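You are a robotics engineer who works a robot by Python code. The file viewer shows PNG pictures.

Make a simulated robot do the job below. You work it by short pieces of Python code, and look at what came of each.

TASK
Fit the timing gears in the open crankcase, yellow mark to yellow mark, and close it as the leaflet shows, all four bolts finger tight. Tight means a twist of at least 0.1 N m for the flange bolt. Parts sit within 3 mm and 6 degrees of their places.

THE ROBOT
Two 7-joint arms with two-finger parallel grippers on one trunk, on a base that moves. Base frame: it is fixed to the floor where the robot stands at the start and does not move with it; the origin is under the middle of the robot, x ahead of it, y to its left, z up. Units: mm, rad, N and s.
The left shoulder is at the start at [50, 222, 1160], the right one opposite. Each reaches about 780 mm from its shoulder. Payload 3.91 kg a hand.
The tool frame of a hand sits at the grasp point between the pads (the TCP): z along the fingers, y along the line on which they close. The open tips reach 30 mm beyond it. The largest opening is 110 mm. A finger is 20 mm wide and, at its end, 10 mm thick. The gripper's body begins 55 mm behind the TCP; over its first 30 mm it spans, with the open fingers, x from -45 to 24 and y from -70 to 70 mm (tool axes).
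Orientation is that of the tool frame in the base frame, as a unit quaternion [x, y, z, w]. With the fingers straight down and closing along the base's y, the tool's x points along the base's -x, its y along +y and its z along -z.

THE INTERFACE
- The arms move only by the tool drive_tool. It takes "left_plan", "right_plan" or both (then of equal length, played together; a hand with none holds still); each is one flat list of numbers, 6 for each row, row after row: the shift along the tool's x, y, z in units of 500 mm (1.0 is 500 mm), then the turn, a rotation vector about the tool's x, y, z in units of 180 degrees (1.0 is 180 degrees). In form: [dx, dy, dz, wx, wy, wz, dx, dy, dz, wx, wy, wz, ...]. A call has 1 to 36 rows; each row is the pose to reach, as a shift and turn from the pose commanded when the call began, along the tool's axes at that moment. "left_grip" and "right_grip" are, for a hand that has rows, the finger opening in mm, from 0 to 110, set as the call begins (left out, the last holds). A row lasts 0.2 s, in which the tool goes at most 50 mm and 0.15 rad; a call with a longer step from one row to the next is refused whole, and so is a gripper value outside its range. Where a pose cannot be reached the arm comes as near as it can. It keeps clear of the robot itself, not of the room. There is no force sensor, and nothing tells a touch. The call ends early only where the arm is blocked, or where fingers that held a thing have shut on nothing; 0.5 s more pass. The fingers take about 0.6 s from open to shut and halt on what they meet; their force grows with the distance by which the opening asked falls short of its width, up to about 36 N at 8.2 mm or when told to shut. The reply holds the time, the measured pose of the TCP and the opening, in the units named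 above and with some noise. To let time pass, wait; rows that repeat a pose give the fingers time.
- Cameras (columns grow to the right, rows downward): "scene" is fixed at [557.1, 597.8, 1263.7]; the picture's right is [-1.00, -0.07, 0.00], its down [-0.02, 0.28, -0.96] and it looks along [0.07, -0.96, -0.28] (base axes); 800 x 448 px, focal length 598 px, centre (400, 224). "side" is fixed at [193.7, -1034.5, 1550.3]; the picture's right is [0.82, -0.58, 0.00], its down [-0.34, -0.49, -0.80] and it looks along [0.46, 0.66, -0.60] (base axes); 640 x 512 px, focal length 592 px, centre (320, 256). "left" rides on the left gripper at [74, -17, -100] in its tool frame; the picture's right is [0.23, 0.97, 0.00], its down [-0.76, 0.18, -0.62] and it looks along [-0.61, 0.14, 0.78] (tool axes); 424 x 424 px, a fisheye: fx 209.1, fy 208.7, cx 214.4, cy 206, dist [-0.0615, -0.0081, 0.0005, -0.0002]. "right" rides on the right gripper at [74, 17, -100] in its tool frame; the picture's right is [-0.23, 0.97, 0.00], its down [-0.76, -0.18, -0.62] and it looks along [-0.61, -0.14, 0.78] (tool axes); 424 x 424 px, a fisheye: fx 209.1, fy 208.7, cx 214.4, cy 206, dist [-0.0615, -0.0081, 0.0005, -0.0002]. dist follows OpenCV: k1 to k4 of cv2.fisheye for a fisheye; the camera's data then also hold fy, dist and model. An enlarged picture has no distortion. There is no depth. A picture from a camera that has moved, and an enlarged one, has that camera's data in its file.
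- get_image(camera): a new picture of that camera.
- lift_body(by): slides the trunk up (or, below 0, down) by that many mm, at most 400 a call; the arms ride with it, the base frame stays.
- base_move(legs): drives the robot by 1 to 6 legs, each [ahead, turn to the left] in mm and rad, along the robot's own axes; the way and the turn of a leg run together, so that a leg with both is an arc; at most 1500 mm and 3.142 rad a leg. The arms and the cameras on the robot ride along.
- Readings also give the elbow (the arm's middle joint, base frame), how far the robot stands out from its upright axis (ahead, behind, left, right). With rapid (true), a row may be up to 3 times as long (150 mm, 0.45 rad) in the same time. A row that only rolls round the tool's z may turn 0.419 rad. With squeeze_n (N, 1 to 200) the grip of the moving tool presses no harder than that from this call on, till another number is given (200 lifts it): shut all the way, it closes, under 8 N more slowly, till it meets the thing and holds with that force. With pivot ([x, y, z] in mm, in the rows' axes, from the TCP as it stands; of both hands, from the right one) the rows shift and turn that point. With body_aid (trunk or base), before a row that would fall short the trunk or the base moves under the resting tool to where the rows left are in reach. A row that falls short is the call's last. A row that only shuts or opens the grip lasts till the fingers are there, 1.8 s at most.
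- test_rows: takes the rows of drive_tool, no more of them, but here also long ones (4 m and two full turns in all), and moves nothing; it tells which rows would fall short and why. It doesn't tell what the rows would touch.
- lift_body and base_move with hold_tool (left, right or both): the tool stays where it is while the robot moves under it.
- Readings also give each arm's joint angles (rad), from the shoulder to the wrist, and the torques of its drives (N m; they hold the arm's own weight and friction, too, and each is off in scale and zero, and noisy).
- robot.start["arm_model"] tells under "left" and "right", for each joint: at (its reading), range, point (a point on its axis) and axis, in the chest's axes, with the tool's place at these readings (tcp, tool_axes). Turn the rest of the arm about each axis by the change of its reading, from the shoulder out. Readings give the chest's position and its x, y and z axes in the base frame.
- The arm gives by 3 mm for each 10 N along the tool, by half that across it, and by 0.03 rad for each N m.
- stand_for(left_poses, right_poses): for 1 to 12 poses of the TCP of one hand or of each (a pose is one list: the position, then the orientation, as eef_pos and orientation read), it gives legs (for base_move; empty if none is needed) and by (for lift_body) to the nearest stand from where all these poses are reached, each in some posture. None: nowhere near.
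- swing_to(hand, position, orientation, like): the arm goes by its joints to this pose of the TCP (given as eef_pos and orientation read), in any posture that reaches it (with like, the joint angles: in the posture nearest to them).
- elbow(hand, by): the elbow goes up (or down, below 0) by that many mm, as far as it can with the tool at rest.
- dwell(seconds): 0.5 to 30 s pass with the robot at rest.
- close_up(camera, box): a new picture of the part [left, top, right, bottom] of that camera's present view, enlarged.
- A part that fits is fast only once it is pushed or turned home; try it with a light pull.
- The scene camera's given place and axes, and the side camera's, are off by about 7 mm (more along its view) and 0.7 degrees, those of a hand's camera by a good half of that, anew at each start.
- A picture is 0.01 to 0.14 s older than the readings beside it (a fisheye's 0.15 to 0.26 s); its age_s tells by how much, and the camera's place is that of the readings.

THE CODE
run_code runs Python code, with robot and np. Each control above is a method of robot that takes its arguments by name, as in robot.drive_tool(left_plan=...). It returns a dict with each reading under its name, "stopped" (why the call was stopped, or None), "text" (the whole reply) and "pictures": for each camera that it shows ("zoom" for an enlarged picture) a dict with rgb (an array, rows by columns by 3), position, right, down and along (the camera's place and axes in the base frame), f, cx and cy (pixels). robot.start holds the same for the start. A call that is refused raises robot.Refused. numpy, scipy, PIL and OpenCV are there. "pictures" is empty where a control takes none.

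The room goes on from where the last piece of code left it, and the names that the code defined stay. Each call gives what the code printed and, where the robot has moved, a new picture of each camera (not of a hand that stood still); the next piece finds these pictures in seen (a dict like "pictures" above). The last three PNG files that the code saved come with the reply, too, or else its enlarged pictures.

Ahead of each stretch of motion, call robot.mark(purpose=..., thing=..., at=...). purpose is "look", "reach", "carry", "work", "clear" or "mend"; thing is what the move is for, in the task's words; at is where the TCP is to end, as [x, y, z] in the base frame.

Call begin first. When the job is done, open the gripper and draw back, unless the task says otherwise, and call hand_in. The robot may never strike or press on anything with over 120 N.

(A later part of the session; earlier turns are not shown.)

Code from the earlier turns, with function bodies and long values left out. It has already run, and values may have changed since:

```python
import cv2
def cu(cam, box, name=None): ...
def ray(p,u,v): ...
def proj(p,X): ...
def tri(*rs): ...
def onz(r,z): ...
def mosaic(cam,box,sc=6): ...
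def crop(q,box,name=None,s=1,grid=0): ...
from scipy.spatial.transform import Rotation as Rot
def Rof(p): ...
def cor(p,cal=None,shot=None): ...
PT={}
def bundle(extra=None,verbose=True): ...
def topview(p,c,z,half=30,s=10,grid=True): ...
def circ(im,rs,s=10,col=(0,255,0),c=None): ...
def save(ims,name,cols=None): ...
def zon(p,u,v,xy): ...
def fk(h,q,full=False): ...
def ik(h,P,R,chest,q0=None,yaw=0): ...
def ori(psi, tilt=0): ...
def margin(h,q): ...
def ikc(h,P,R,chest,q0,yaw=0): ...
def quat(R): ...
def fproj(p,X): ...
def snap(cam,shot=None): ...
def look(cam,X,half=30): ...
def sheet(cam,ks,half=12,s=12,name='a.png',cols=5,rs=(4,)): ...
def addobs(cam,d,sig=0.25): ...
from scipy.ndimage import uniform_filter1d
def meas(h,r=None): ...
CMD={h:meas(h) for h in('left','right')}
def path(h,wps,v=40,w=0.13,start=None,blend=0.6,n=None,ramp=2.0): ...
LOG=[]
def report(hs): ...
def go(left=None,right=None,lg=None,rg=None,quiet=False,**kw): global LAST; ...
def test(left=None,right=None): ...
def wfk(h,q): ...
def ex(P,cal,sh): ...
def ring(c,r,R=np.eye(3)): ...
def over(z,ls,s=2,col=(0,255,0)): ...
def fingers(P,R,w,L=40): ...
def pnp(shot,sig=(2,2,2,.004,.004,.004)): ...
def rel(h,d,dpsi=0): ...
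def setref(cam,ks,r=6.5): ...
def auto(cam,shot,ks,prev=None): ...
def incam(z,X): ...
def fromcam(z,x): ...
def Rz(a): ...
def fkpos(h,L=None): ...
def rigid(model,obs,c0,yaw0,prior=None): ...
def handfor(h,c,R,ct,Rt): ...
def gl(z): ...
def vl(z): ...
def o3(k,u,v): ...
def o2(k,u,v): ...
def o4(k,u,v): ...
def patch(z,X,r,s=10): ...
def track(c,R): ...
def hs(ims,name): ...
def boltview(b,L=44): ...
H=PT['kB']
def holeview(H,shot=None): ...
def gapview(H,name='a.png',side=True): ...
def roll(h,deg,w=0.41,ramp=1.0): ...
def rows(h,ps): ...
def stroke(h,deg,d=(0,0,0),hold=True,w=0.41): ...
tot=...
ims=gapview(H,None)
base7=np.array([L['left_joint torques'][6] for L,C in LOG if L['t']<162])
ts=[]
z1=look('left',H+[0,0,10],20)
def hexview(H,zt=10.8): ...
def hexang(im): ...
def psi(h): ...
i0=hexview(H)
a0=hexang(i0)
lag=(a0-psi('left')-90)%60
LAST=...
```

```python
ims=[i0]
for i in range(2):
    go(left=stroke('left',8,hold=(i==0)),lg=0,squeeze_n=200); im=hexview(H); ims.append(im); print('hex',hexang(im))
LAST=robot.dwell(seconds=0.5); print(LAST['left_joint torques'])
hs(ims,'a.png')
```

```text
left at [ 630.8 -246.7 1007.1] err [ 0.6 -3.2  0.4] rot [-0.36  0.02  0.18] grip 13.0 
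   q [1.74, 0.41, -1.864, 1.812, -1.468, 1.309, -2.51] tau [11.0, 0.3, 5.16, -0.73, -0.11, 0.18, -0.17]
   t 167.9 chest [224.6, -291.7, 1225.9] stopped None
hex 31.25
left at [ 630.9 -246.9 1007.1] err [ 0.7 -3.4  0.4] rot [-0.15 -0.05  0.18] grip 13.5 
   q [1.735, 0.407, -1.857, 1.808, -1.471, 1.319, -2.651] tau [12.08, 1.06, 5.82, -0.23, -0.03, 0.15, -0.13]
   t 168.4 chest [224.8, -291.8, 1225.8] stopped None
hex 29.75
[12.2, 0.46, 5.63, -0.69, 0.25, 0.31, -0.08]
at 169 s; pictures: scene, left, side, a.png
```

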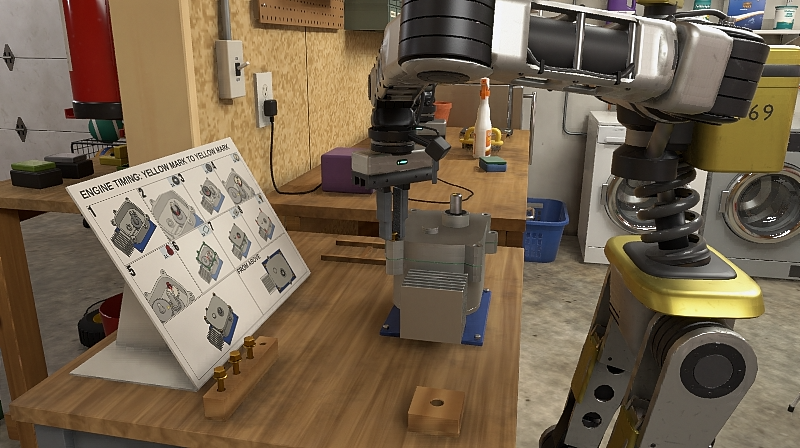

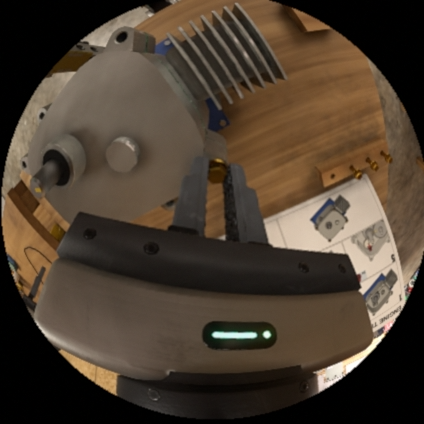

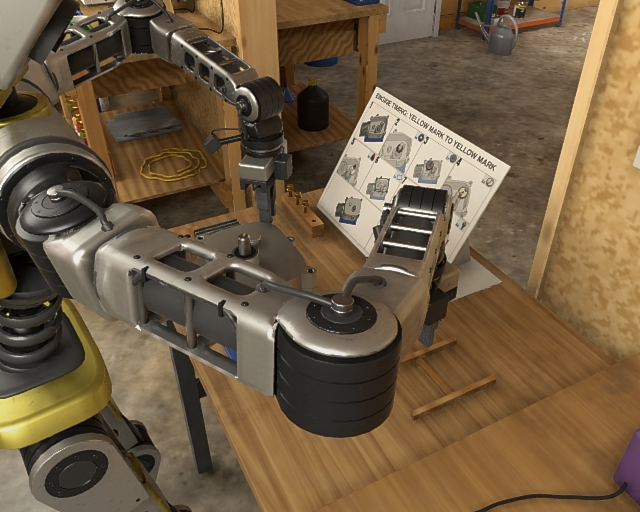

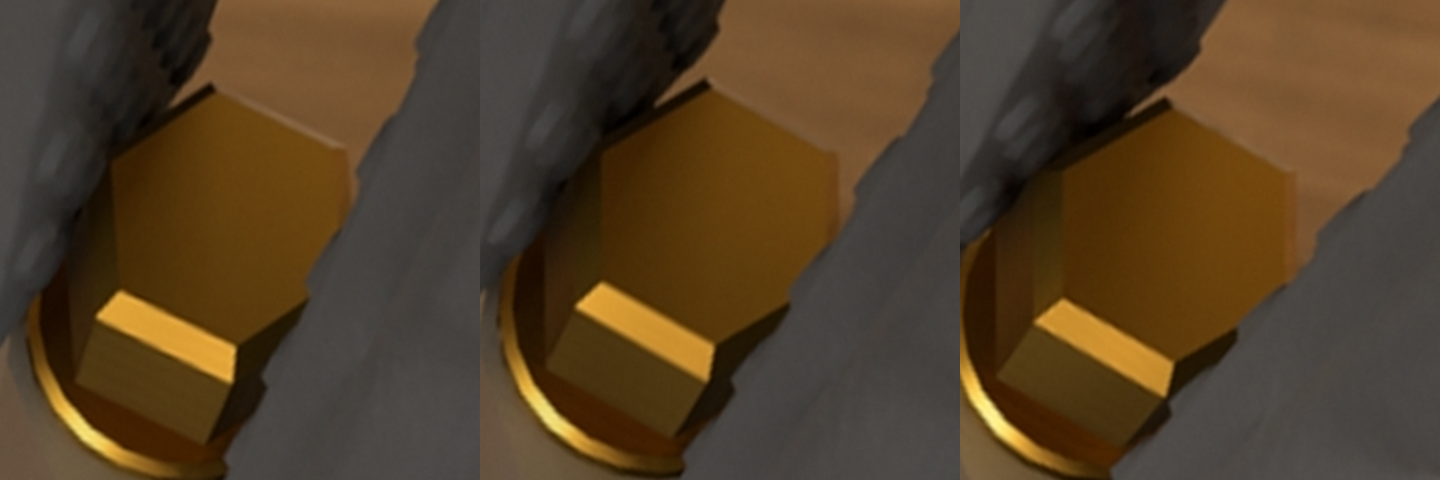

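```python
import inspect
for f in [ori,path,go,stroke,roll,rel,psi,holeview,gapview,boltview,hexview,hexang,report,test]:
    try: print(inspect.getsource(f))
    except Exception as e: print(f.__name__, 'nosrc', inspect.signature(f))
print(CMD['left'], psi('left'))
print({k:np.round(v,1) for k,v in PT.items()})
report()
```

```text
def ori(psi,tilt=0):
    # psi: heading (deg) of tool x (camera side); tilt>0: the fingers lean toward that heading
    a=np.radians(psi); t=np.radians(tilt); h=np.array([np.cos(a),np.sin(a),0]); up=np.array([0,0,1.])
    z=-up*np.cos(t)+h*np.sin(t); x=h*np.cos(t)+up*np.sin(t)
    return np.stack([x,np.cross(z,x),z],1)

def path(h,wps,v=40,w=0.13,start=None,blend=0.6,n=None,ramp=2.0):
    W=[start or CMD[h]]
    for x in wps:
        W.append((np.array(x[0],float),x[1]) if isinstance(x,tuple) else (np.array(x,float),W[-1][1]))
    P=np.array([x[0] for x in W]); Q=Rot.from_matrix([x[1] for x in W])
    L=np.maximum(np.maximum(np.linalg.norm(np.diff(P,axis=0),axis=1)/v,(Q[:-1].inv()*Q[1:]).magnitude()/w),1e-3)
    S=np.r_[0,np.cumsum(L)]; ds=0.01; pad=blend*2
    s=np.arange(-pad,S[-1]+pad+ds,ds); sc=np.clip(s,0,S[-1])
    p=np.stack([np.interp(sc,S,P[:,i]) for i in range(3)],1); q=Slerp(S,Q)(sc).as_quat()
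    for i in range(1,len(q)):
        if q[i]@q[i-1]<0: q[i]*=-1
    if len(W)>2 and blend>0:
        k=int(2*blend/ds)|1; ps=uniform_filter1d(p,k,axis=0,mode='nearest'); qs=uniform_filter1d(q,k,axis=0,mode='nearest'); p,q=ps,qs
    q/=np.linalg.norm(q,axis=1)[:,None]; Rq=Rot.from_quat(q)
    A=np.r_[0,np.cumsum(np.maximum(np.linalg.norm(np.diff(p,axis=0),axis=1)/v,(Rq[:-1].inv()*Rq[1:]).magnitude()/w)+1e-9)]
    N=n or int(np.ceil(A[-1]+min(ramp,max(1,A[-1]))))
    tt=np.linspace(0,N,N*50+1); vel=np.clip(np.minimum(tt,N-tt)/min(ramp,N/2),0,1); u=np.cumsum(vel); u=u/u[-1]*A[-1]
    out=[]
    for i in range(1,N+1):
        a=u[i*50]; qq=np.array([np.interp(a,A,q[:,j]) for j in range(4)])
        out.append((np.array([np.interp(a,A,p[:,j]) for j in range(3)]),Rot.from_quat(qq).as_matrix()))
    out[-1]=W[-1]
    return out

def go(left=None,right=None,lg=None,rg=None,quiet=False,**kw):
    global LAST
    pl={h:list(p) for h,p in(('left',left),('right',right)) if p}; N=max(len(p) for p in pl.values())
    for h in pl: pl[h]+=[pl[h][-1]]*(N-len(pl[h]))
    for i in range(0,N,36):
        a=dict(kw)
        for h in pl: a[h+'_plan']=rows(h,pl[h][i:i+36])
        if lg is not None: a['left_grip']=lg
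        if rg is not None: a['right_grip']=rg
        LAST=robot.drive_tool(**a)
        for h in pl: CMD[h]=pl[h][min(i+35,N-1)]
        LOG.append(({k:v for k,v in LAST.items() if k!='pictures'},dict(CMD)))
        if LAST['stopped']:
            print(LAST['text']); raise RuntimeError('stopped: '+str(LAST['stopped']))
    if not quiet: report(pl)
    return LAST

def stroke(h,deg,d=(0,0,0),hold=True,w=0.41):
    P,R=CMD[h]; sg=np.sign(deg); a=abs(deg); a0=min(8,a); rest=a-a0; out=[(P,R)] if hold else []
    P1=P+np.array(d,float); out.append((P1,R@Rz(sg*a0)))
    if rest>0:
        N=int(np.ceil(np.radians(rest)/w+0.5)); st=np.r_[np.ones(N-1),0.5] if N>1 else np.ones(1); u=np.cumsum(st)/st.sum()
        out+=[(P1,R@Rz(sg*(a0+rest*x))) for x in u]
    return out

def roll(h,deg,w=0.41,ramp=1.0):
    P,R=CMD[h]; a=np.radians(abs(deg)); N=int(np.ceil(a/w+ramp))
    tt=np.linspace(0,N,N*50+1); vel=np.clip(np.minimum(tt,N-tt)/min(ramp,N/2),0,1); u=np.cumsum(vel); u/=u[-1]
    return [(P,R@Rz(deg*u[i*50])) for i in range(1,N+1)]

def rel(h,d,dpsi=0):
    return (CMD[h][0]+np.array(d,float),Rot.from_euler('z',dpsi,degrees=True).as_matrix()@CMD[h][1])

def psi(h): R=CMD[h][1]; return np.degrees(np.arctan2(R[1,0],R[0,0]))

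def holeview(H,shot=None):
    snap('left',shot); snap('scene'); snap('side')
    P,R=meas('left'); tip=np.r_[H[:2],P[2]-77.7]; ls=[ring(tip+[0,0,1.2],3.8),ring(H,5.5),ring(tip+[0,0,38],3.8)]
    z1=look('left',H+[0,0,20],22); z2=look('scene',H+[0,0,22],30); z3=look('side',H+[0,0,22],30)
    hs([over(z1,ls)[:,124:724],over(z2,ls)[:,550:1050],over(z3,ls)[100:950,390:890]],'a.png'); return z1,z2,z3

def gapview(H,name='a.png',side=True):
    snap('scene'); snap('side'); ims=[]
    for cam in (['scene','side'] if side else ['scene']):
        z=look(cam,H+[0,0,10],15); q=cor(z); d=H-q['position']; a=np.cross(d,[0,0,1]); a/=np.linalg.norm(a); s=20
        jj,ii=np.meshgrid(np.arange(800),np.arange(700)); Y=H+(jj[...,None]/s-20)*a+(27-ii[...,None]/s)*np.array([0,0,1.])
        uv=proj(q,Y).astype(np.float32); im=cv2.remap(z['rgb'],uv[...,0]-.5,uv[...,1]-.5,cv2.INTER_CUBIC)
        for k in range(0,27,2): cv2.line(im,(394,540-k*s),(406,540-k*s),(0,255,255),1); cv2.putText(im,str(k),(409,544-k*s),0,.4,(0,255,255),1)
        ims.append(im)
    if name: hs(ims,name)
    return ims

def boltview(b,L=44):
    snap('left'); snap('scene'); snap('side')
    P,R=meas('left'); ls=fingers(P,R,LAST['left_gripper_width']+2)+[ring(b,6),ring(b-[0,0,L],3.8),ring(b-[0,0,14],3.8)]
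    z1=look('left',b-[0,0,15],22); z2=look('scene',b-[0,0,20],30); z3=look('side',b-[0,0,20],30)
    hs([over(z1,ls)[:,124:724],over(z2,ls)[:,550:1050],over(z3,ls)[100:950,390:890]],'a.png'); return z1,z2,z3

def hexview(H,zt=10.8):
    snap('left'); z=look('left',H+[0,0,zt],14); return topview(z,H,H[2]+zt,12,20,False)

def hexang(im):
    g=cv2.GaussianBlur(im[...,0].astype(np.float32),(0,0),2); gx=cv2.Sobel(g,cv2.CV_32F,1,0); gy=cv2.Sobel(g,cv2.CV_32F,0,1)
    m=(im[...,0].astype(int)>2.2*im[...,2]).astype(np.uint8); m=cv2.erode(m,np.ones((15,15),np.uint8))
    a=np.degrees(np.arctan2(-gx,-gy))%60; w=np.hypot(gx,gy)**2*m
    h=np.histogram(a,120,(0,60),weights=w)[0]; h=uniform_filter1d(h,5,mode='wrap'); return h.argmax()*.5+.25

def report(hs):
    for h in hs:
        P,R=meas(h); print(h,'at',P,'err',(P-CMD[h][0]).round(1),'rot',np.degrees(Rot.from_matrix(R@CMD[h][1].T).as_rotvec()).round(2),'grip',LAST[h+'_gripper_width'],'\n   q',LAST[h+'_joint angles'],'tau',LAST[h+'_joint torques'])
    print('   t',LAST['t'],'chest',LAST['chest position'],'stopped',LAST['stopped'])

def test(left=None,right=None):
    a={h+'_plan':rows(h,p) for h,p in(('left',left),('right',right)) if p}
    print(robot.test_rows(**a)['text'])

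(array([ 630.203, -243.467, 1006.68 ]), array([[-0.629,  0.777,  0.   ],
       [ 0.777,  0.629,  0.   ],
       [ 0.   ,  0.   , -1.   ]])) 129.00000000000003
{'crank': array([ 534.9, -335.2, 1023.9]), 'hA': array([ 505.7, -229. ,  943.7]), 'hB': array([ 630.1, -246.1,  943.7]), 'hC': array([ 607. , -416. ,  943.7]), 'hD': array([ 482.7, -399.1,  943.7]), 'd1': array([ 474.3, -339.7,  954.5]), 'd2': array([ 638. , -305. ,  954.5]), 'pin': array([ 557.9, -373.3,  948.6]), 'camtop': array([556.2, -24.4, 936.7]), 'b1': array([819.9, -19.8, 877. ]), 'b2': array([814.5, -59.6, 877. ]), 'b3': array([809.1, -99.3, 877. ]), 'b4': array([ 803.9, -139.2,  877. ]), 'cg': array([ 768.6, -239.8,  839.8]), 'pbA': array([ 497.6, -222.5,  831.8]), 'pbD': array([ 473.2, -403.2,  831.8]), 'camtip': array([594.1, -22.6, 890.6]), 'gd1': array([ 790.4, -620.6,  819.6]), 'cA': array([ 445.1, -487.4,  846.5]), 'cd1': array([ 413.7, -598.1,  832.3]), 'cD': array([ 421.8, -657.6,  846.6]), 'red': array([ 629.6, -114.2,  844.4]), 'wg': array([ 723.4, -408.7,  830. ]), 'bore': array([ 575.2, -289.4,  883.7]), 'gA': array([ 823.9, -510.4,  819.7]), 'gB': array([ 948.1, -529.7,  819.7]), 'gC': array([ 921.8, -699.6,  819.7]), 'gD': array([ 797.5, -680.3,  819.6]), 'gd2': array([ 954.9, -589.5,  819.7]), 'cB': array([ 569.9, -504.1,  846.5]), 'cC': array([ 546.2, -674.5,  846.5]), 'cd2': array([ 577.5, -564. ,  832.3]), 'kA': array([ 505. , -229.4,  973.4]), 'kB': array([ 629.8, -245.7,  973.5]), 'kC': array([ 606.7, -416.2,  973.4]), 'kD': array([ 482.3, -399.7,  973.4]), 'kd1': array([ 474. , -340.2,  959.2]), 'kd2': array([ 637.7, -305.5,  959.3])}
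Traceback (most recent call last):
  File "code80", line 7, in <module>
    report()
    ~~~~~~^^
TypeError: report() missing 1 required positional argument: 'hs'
at 169 s; pictures: none, as the robot has not moved
```

```python
b=PT['b3']; Rb=ori(-97.7)
P1,R1=rel('left',(0,0,35),18)
robot.mark(purpose='clear',thing='flange bolt',at=[float(x) for x in P1])
go(left=[CMD['left']]+path('left',[(P1,R1)],v=25),lg=26.5,squeeze_n=200)
T=np.array([b[0]-0.5,b[1]+2,930.])
p=path('left',[((P1+T)/2*[1,1,0]+[0,0,1045],ori(-165)),(T+[0,0,60],ori(-115)),(T,Rb)],v=35,w=0.14,blend=1.0)
print(len(p)); test(left=p)
robot.mark(purpose='reach',thing='flange bolt',at=[float(b[0]),float(b[1]),900.5])
go(left=p)
_=boltview(b)
```

```text
left at [ 630.7 -244.  1043.7] err [ 0.5 -0.5  2. ] rot [-0.11  0.03 -0.1 ] grip 26.6 
   q [1.822, 0.417, -1.836, 1.819, -1.384, 1.36, -2.354] tau [12.76, 0.29, 5.57, -1.0, 0.08, 0.14, 0.05]
   t 170.7 chest [226.9, -294.3, 1225.0] stopped None
17
every row is in reach
left at [ 809.3 -100.   930.6] err [ 0.7 -2.7  0.6] rot [-0.31  0.18 -0.17] grip 26.6 
   q [1.566, 0.377, -2.012, 0.925, -1.288, 1.216, -1.199] tau [15.3, -0.1, 4.4, -1.44, 0.03, 0.06, -0.01]
   t 174.5 chest [226.9, -294.3, 1224.5] stopped None
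at 175 s; pictures: scene, left, side, a.png
```

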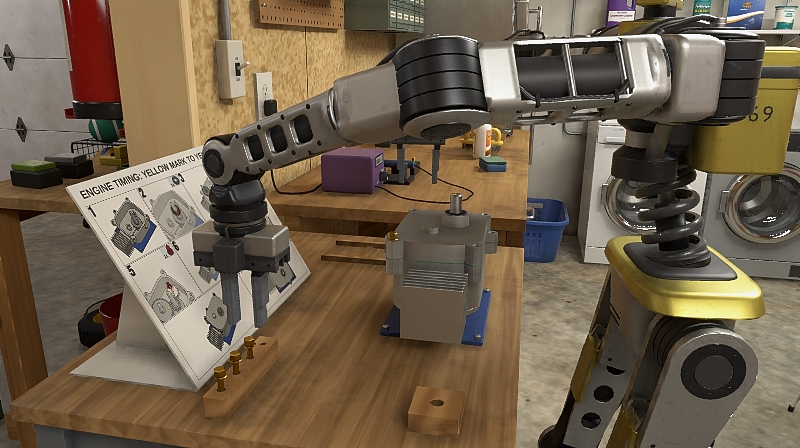

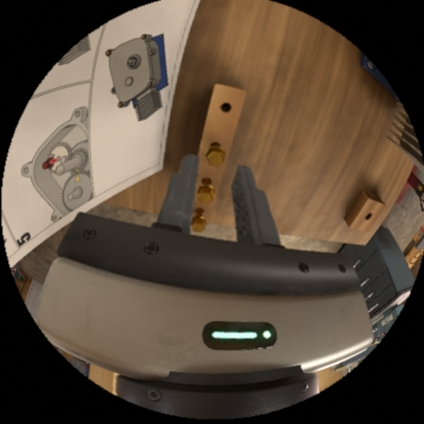

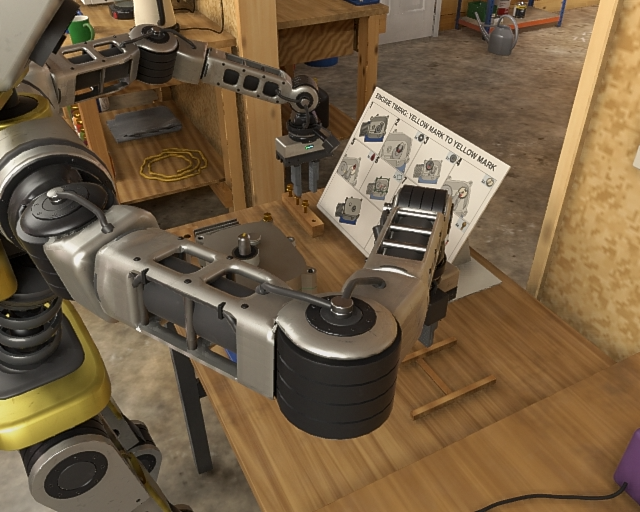

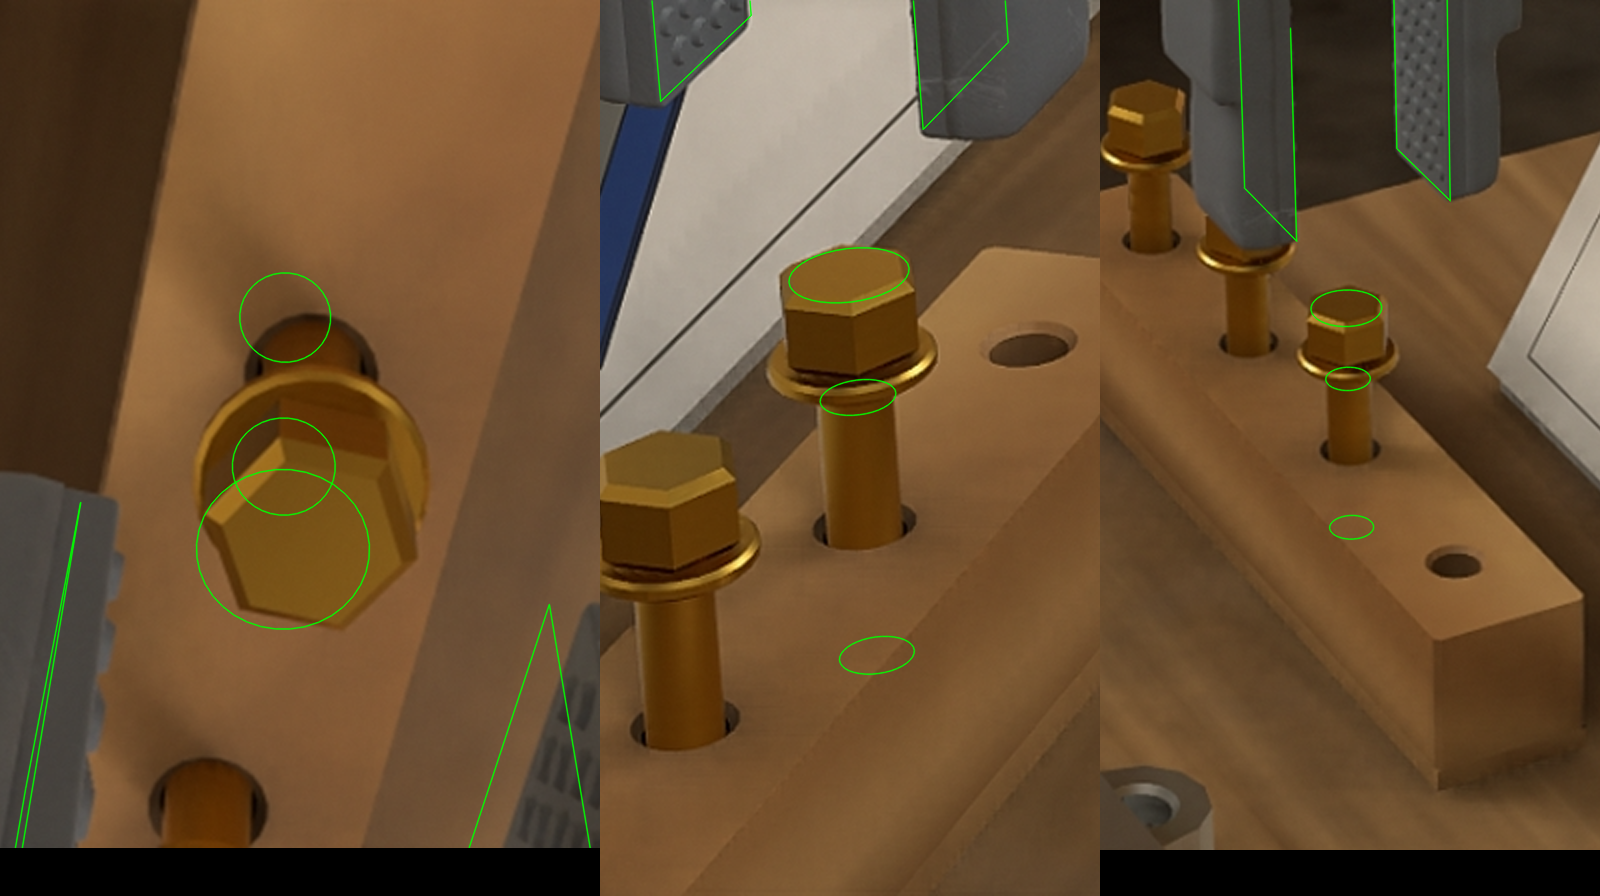

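```python
go(left=path('left',[[b[0]-0.4,b[1]+2.8,900.3]],v=20),quiet=True)
go(left=[CMD['left']],lg=0)
_=boltview(b)
```

```text
left at [ 808.3 -100.4  901.7] err [-0.4 -3.9  1.4] rot [-0.35 -0.3  -0.33] grip 11.6 
   q [1.508, 0.363, -2.016, 0.89, -1.307, 1.166, -1.211] tau [15.37, 1.22, 4.33, -1.36, 0.1, 0.09, 0.06]
   t 176.1 chest [226.9, -294.3, 1224.5] stopped None
at 176 s; pictures: scene, left, side, a.png
```

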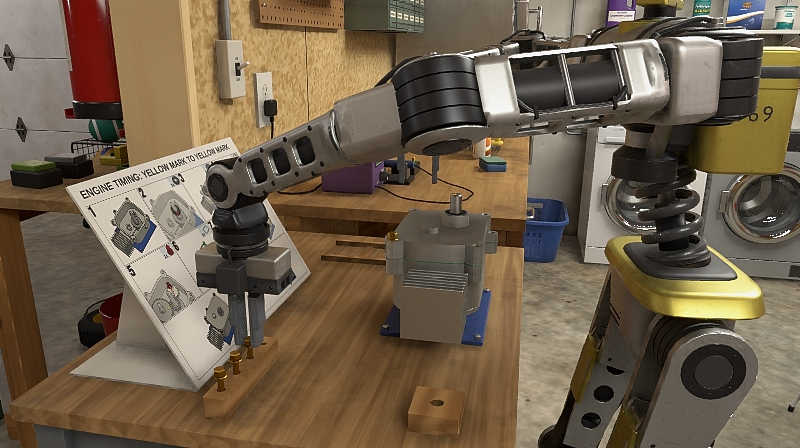

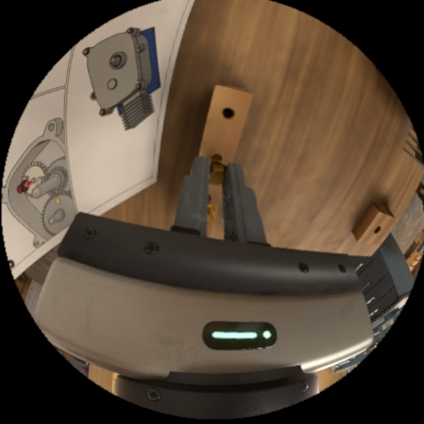

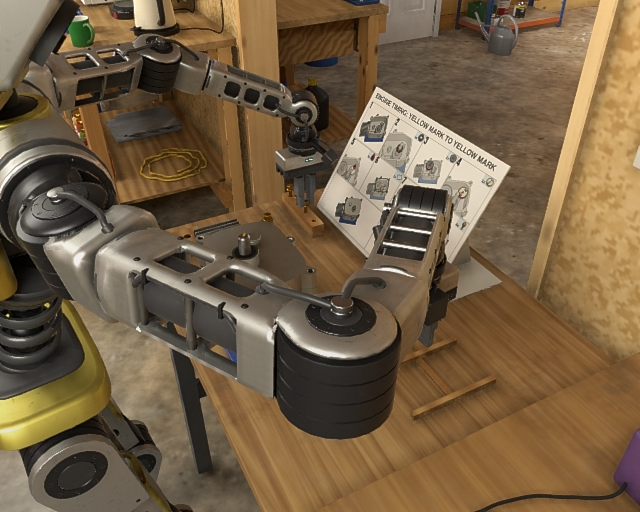

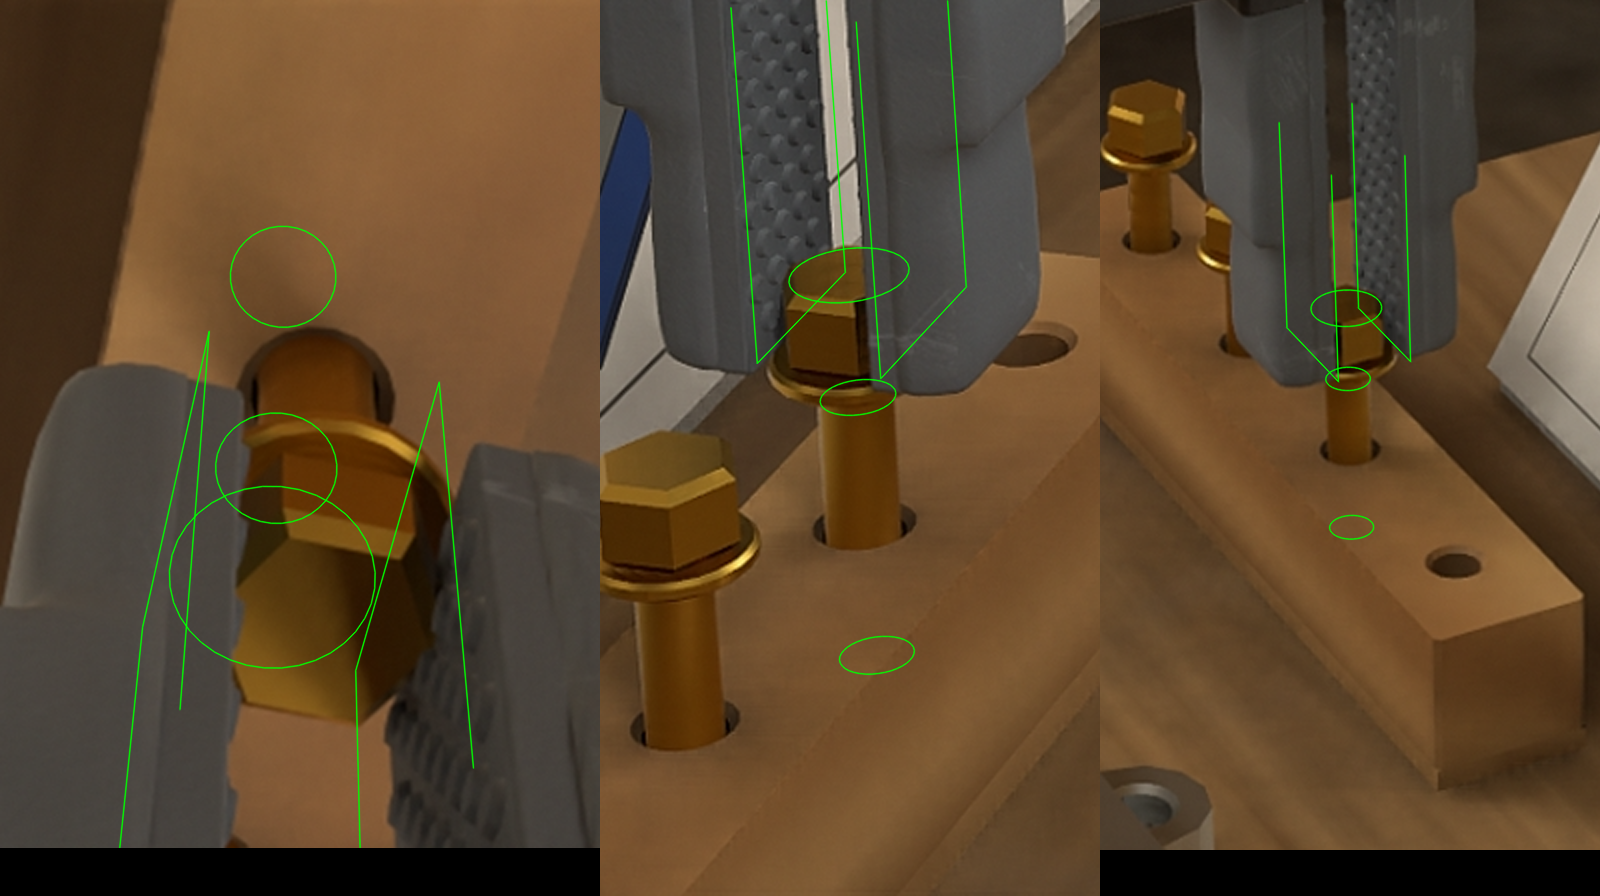

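```python
H=PT['kD']; P0=CMD['left'][0]
T=np.array([H[0]+0.7,H[1]+2.5,1057.])
p=path('left',[(P0+[0,0,75],Rb),([720,-180,1085],ori(-55)),([560,-325,1128],ori(0)),(T+[0,0,62],ori(32)),(T,ori(45))],v=38,w=0.14,blend=0.8)
print(len(p)); print(np.array([x[0] for x in p]).round(0)); test(left=p)
print(LAST.get('right_elbow'), [k for k in LAST.keys()])
```

```text
22
[[ 809.  -96.  910.]
 [ 809.  -96.  938.]
 [ 805. -100.  974.]
 [ 789. -115.  999.]
 [ 773. -130. 1020.]
 [ 757. -146. 1040.]
 [ 740. -161. 1060.]
 [ 723. -177. 1079.]
 [ 703. -196. 1090.]
 [ 680. -216. 1096.]
 [ 657. -237. 1102.]
 [ 634. -258. 1108.]
 [ 611. -278. 1114.]
 [ 589. -299. 1120.]
 [ 566. -320. 1126.]
 [ 546. -338. 1126.]
 [ 527. -356. 1124.]
 [ 508. -374. 1122.]
 [ 491. -390. 1117.]
 [ 483. -397. 1094.]
 [ 483. -397. 1066.]
 [ 483. -397. 1057.]]
every row is in reach
[372.6, -795.6, 1235.2] ['stopped', 'text', 't', 'left_eef_pos', 'left_orientation', 'left_gripper_width', 'left_joint angles', 'left_joint torques', 'left_elbow', 'right_eef_pos', 'right_orientation', 'right_gripper_width', 'right_joint angles', 'right_joint torques', 'right_elbow', "left joints allow a turn about the tool's z of", 'trunk travel left (down, up)', 'robot x, y, heading', 'stands out', 'chest position', 'chest axes', 'pictures']
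at 176 s; pictures: scene, side
```

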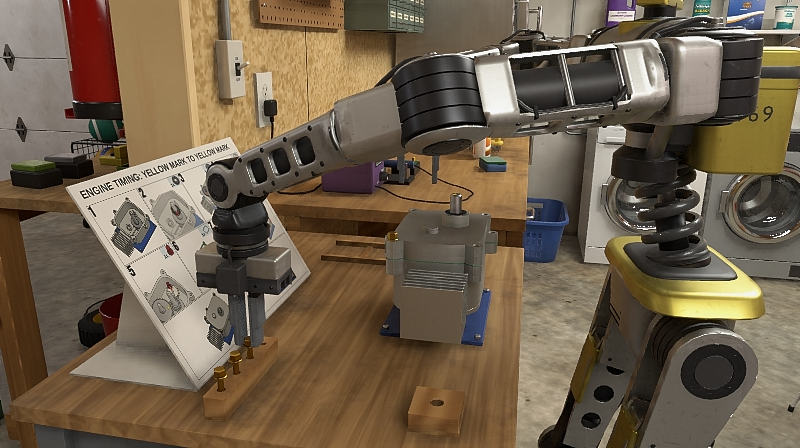

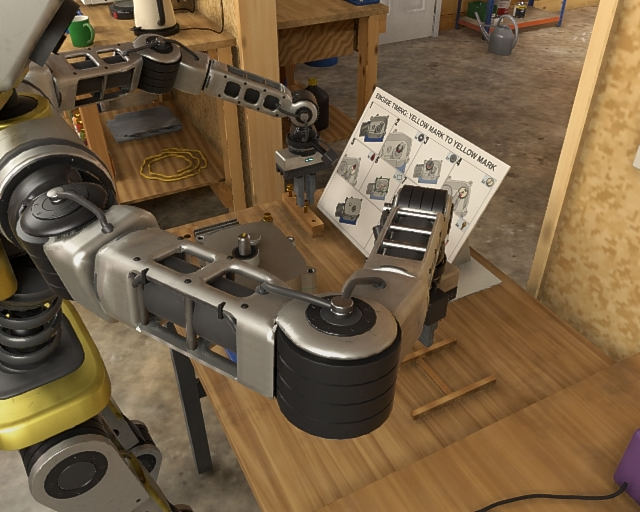

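```python
p=path('left',[(P0+[0,0,75],Rb),([720,-180,1085],ori(-55)),([560,-325,1128],ori(0)),(T+[0,0,62],ori(32)),(T,ori(45))],v=38,w=0.14,blend=0.8,ramp=3)
robot.mark(purpose='carry',thing='flange bolt',at=[float(H[0]),float(H[1]),1011.])
go(left=p)
_=holeview(H)
```

```text
left at [ 482.2 -400.1 1056.9] err [-0.8 -2.9 -0.1] rot [0.   0.   0.03] grip 11.6 
   q [2.372, -0.265, -2.032, 1.841, -0.785, 0.867, 2.409] tau [8.25, 6.54, 3.69, -3.31, 0.07, 0.04, 0.08]
   t 181.0 chest [225.5, -294.2, 1226.9] stopped None
at 181 s; pictures: scene, left, side, a.png
```

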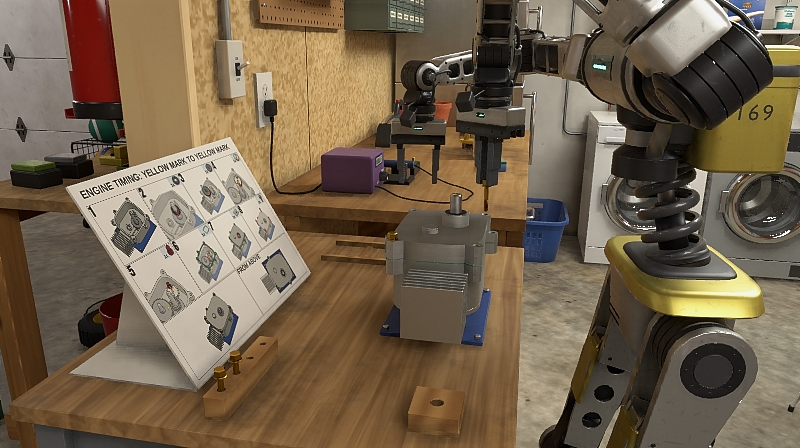

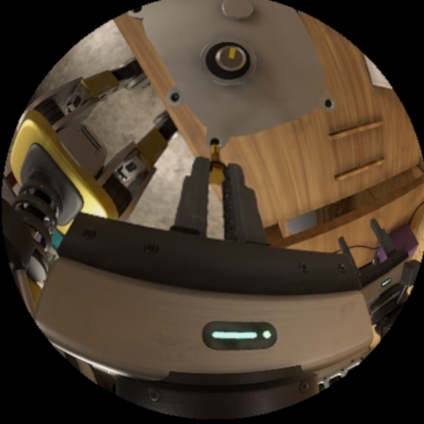

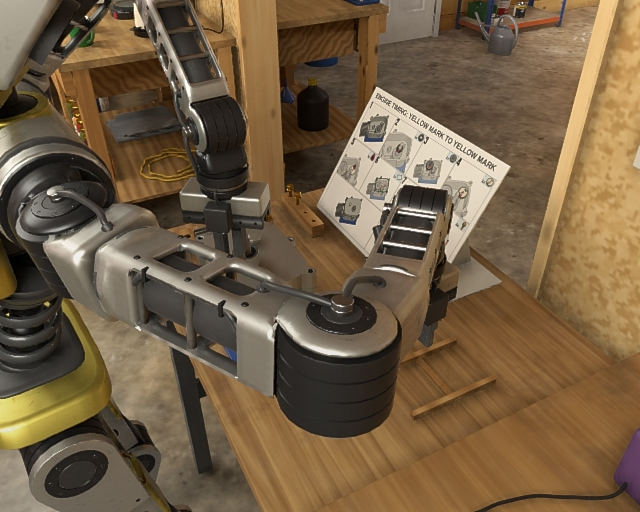

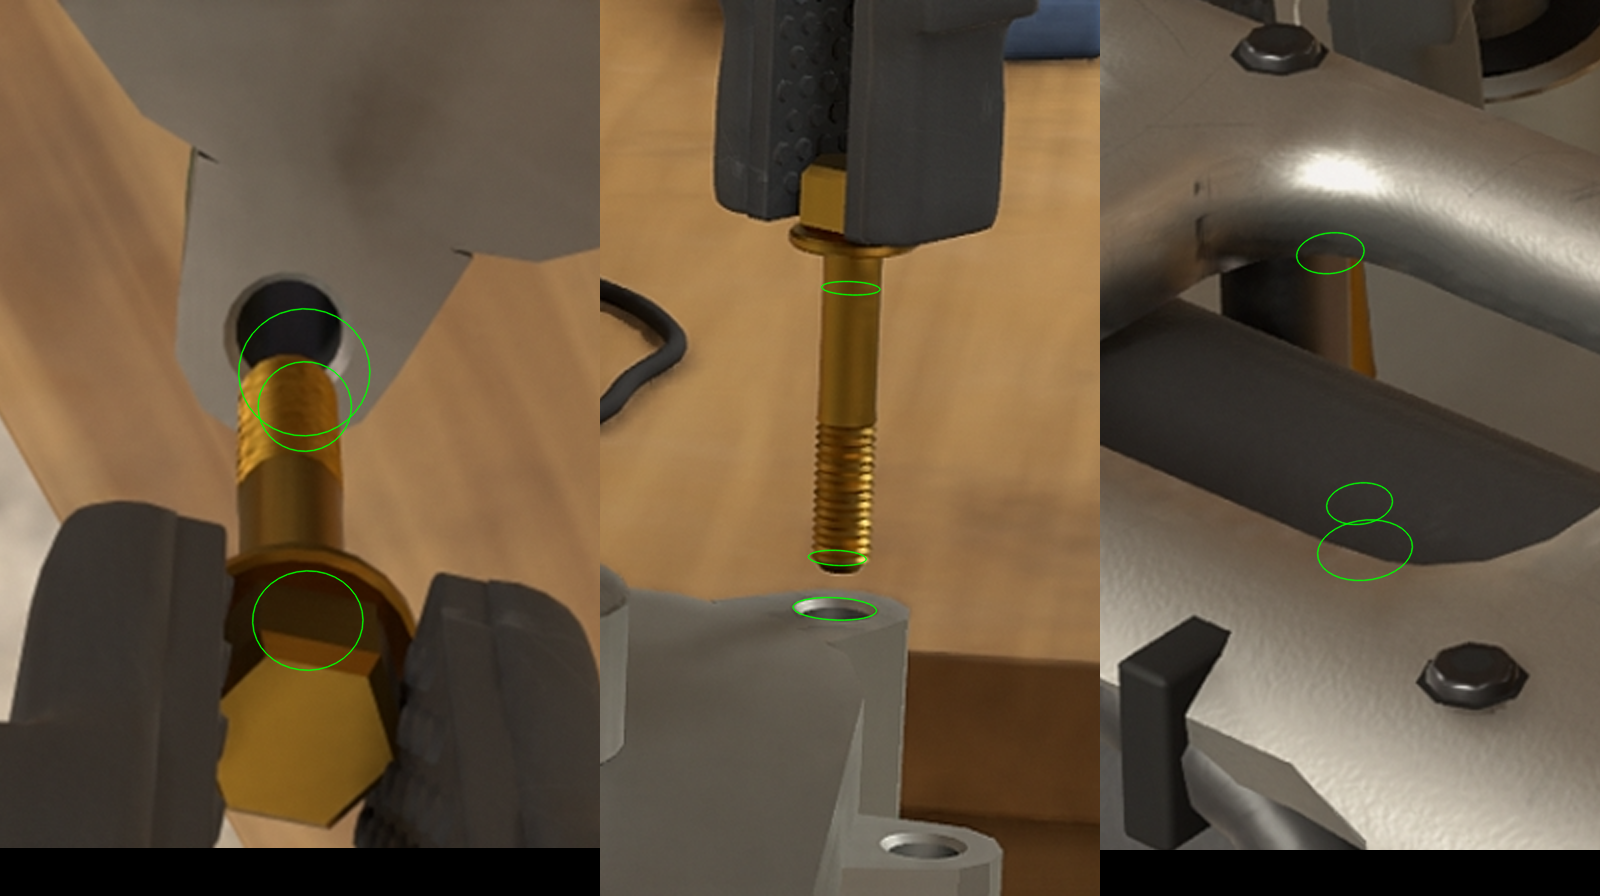

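```python
go(left=path('left',[rel('left',(0.6,1.8,-2),12),rel('left',(0.6,1.8,-12),17)],v=8,w=0.12,blend=0.3))
_=holeview(H)
```

```text
left at [ 483.7 -398.  1045.7] err [ 0.1 -2.6  0.7] rot [-0.06  0.1  -0.15] grip 11.6 
   q [2.416, -0.311, -2.086, 1.848, -0.709, 0.794, 2.644] tau [8.7, 6.28, 2.56, -3.61, 0.04, 0.14, 0.01]
   t 182.3 chest [225.5, -294.1, 1226.9] stopped None
at 182 s; pictures: scene, left, side, a.png
```

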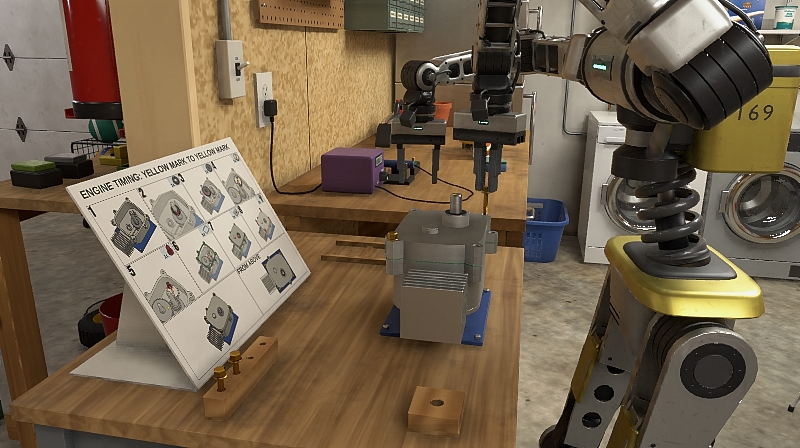

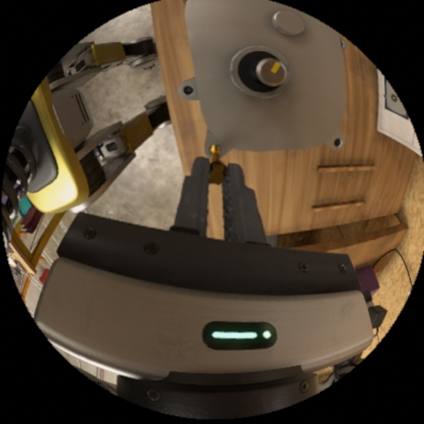

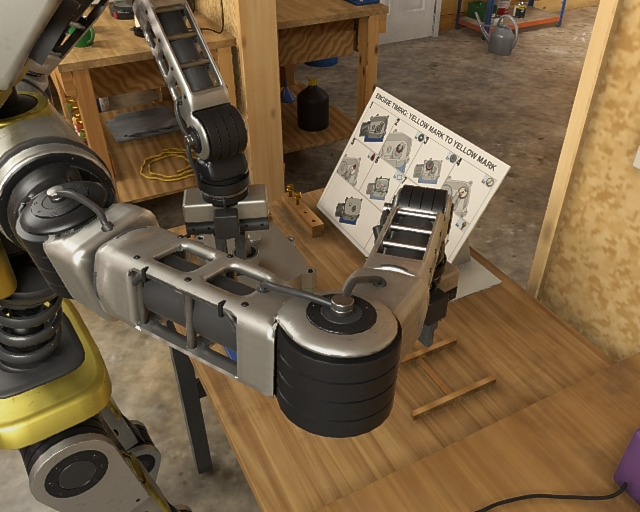

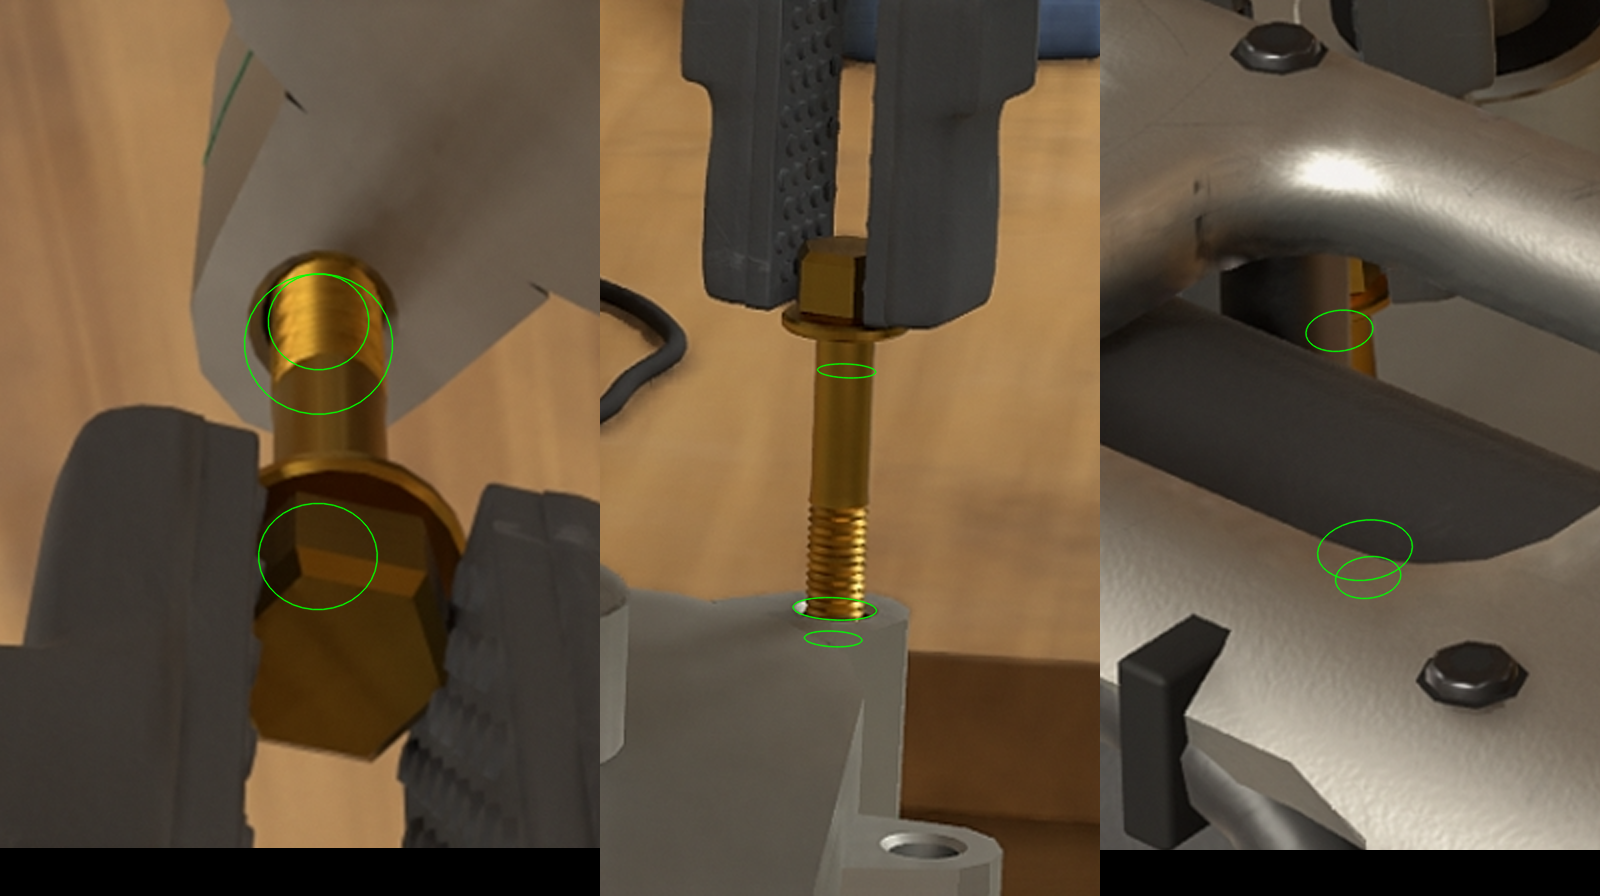

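```python
go(left=path('left',[rel('left',(-0.2,-0.4,-35.2),3)],v=10))
ims=gapview(H,None,False); hx=hexview(H,15.8); hs([ims[0],hx],'a.png'); print(hexang(hx), psi('left'), LAST["left joints allow a turn about the tool's z of"])
test(left=roll('left',315))
```

```text
left at [ 483.7 -398.2 1011.2] err [ 0.3 -2.4  1.4] rot [-0.19 -0.12 -0.  ] grip 11.6 
   q [2.22, -0.291, -2.066, 1.847, -0.986, 0.836, 2.89] tau [8.17, 3.79, 2.73, -2.05, 0.01, 0.19, 0.07]
   t 184.2 chest [225.4, -293.1, 1225.4] stopped None
4.25 65.0 [5.934, -0.175]
every row is in reach
at 184 s; pictures: scene, left, side, a.png
```

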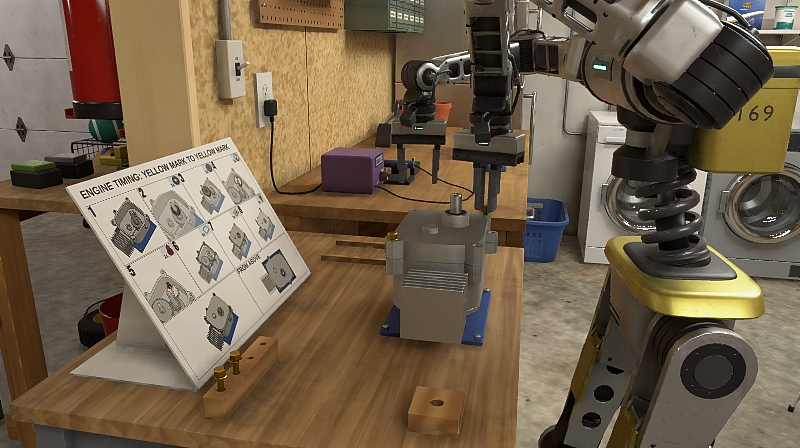

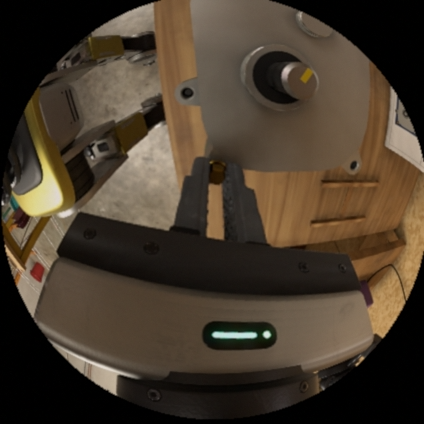

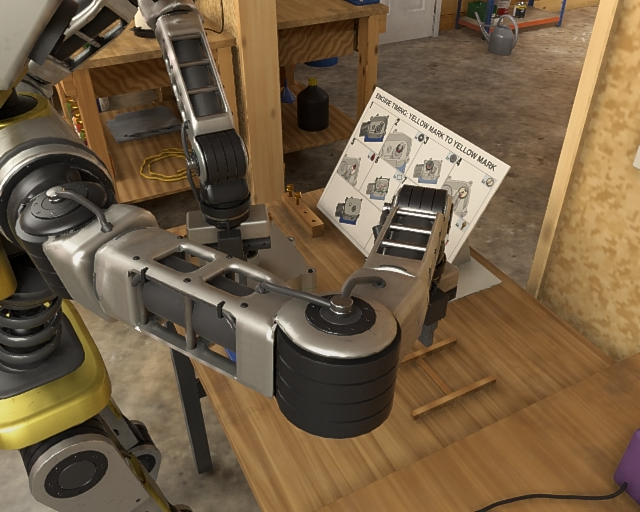

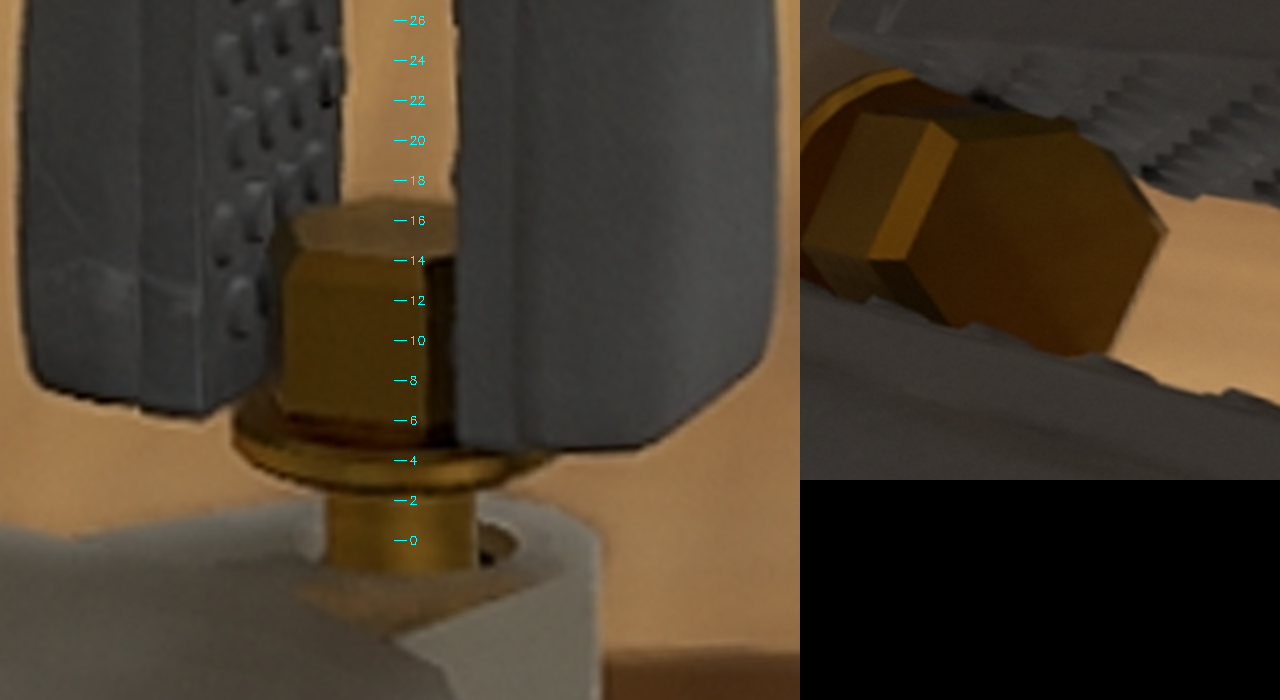

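```python
robot.mark(purpose='work',thing='flange bolt',at=[float(H[0]),float(H[1]),1007.])
go(left=stroke('left',320,(-0.4,-0.8,-1.0),hold=False))
ims=gapview(H,None,False); hx=hexview(H,14.7); hs([ims[0],hx],'a.png'); print(hexang(hx), psi('left'), LAST["left joints allow a turn about the tool's z of"])
```

```text
left at [ 482.  -399.1 1011.7] err [-1.  -2.5  2.9] rot [0.   0.   0.11] grip 11.6 
   q [1.731, -0.122, -1.759, 1.843, -1.47, 1.33, -2.499] tau [9.05, 0.6, 5.74, -1.17, -0.17, -0.29, 0.05]
   t 187.6 chest [225.6, -292.7, 1225.3] stopped None
46.75 105.00000000000001 [0.349, -5.76]
at 188 s; pictures: scene, left, side, a.png
```

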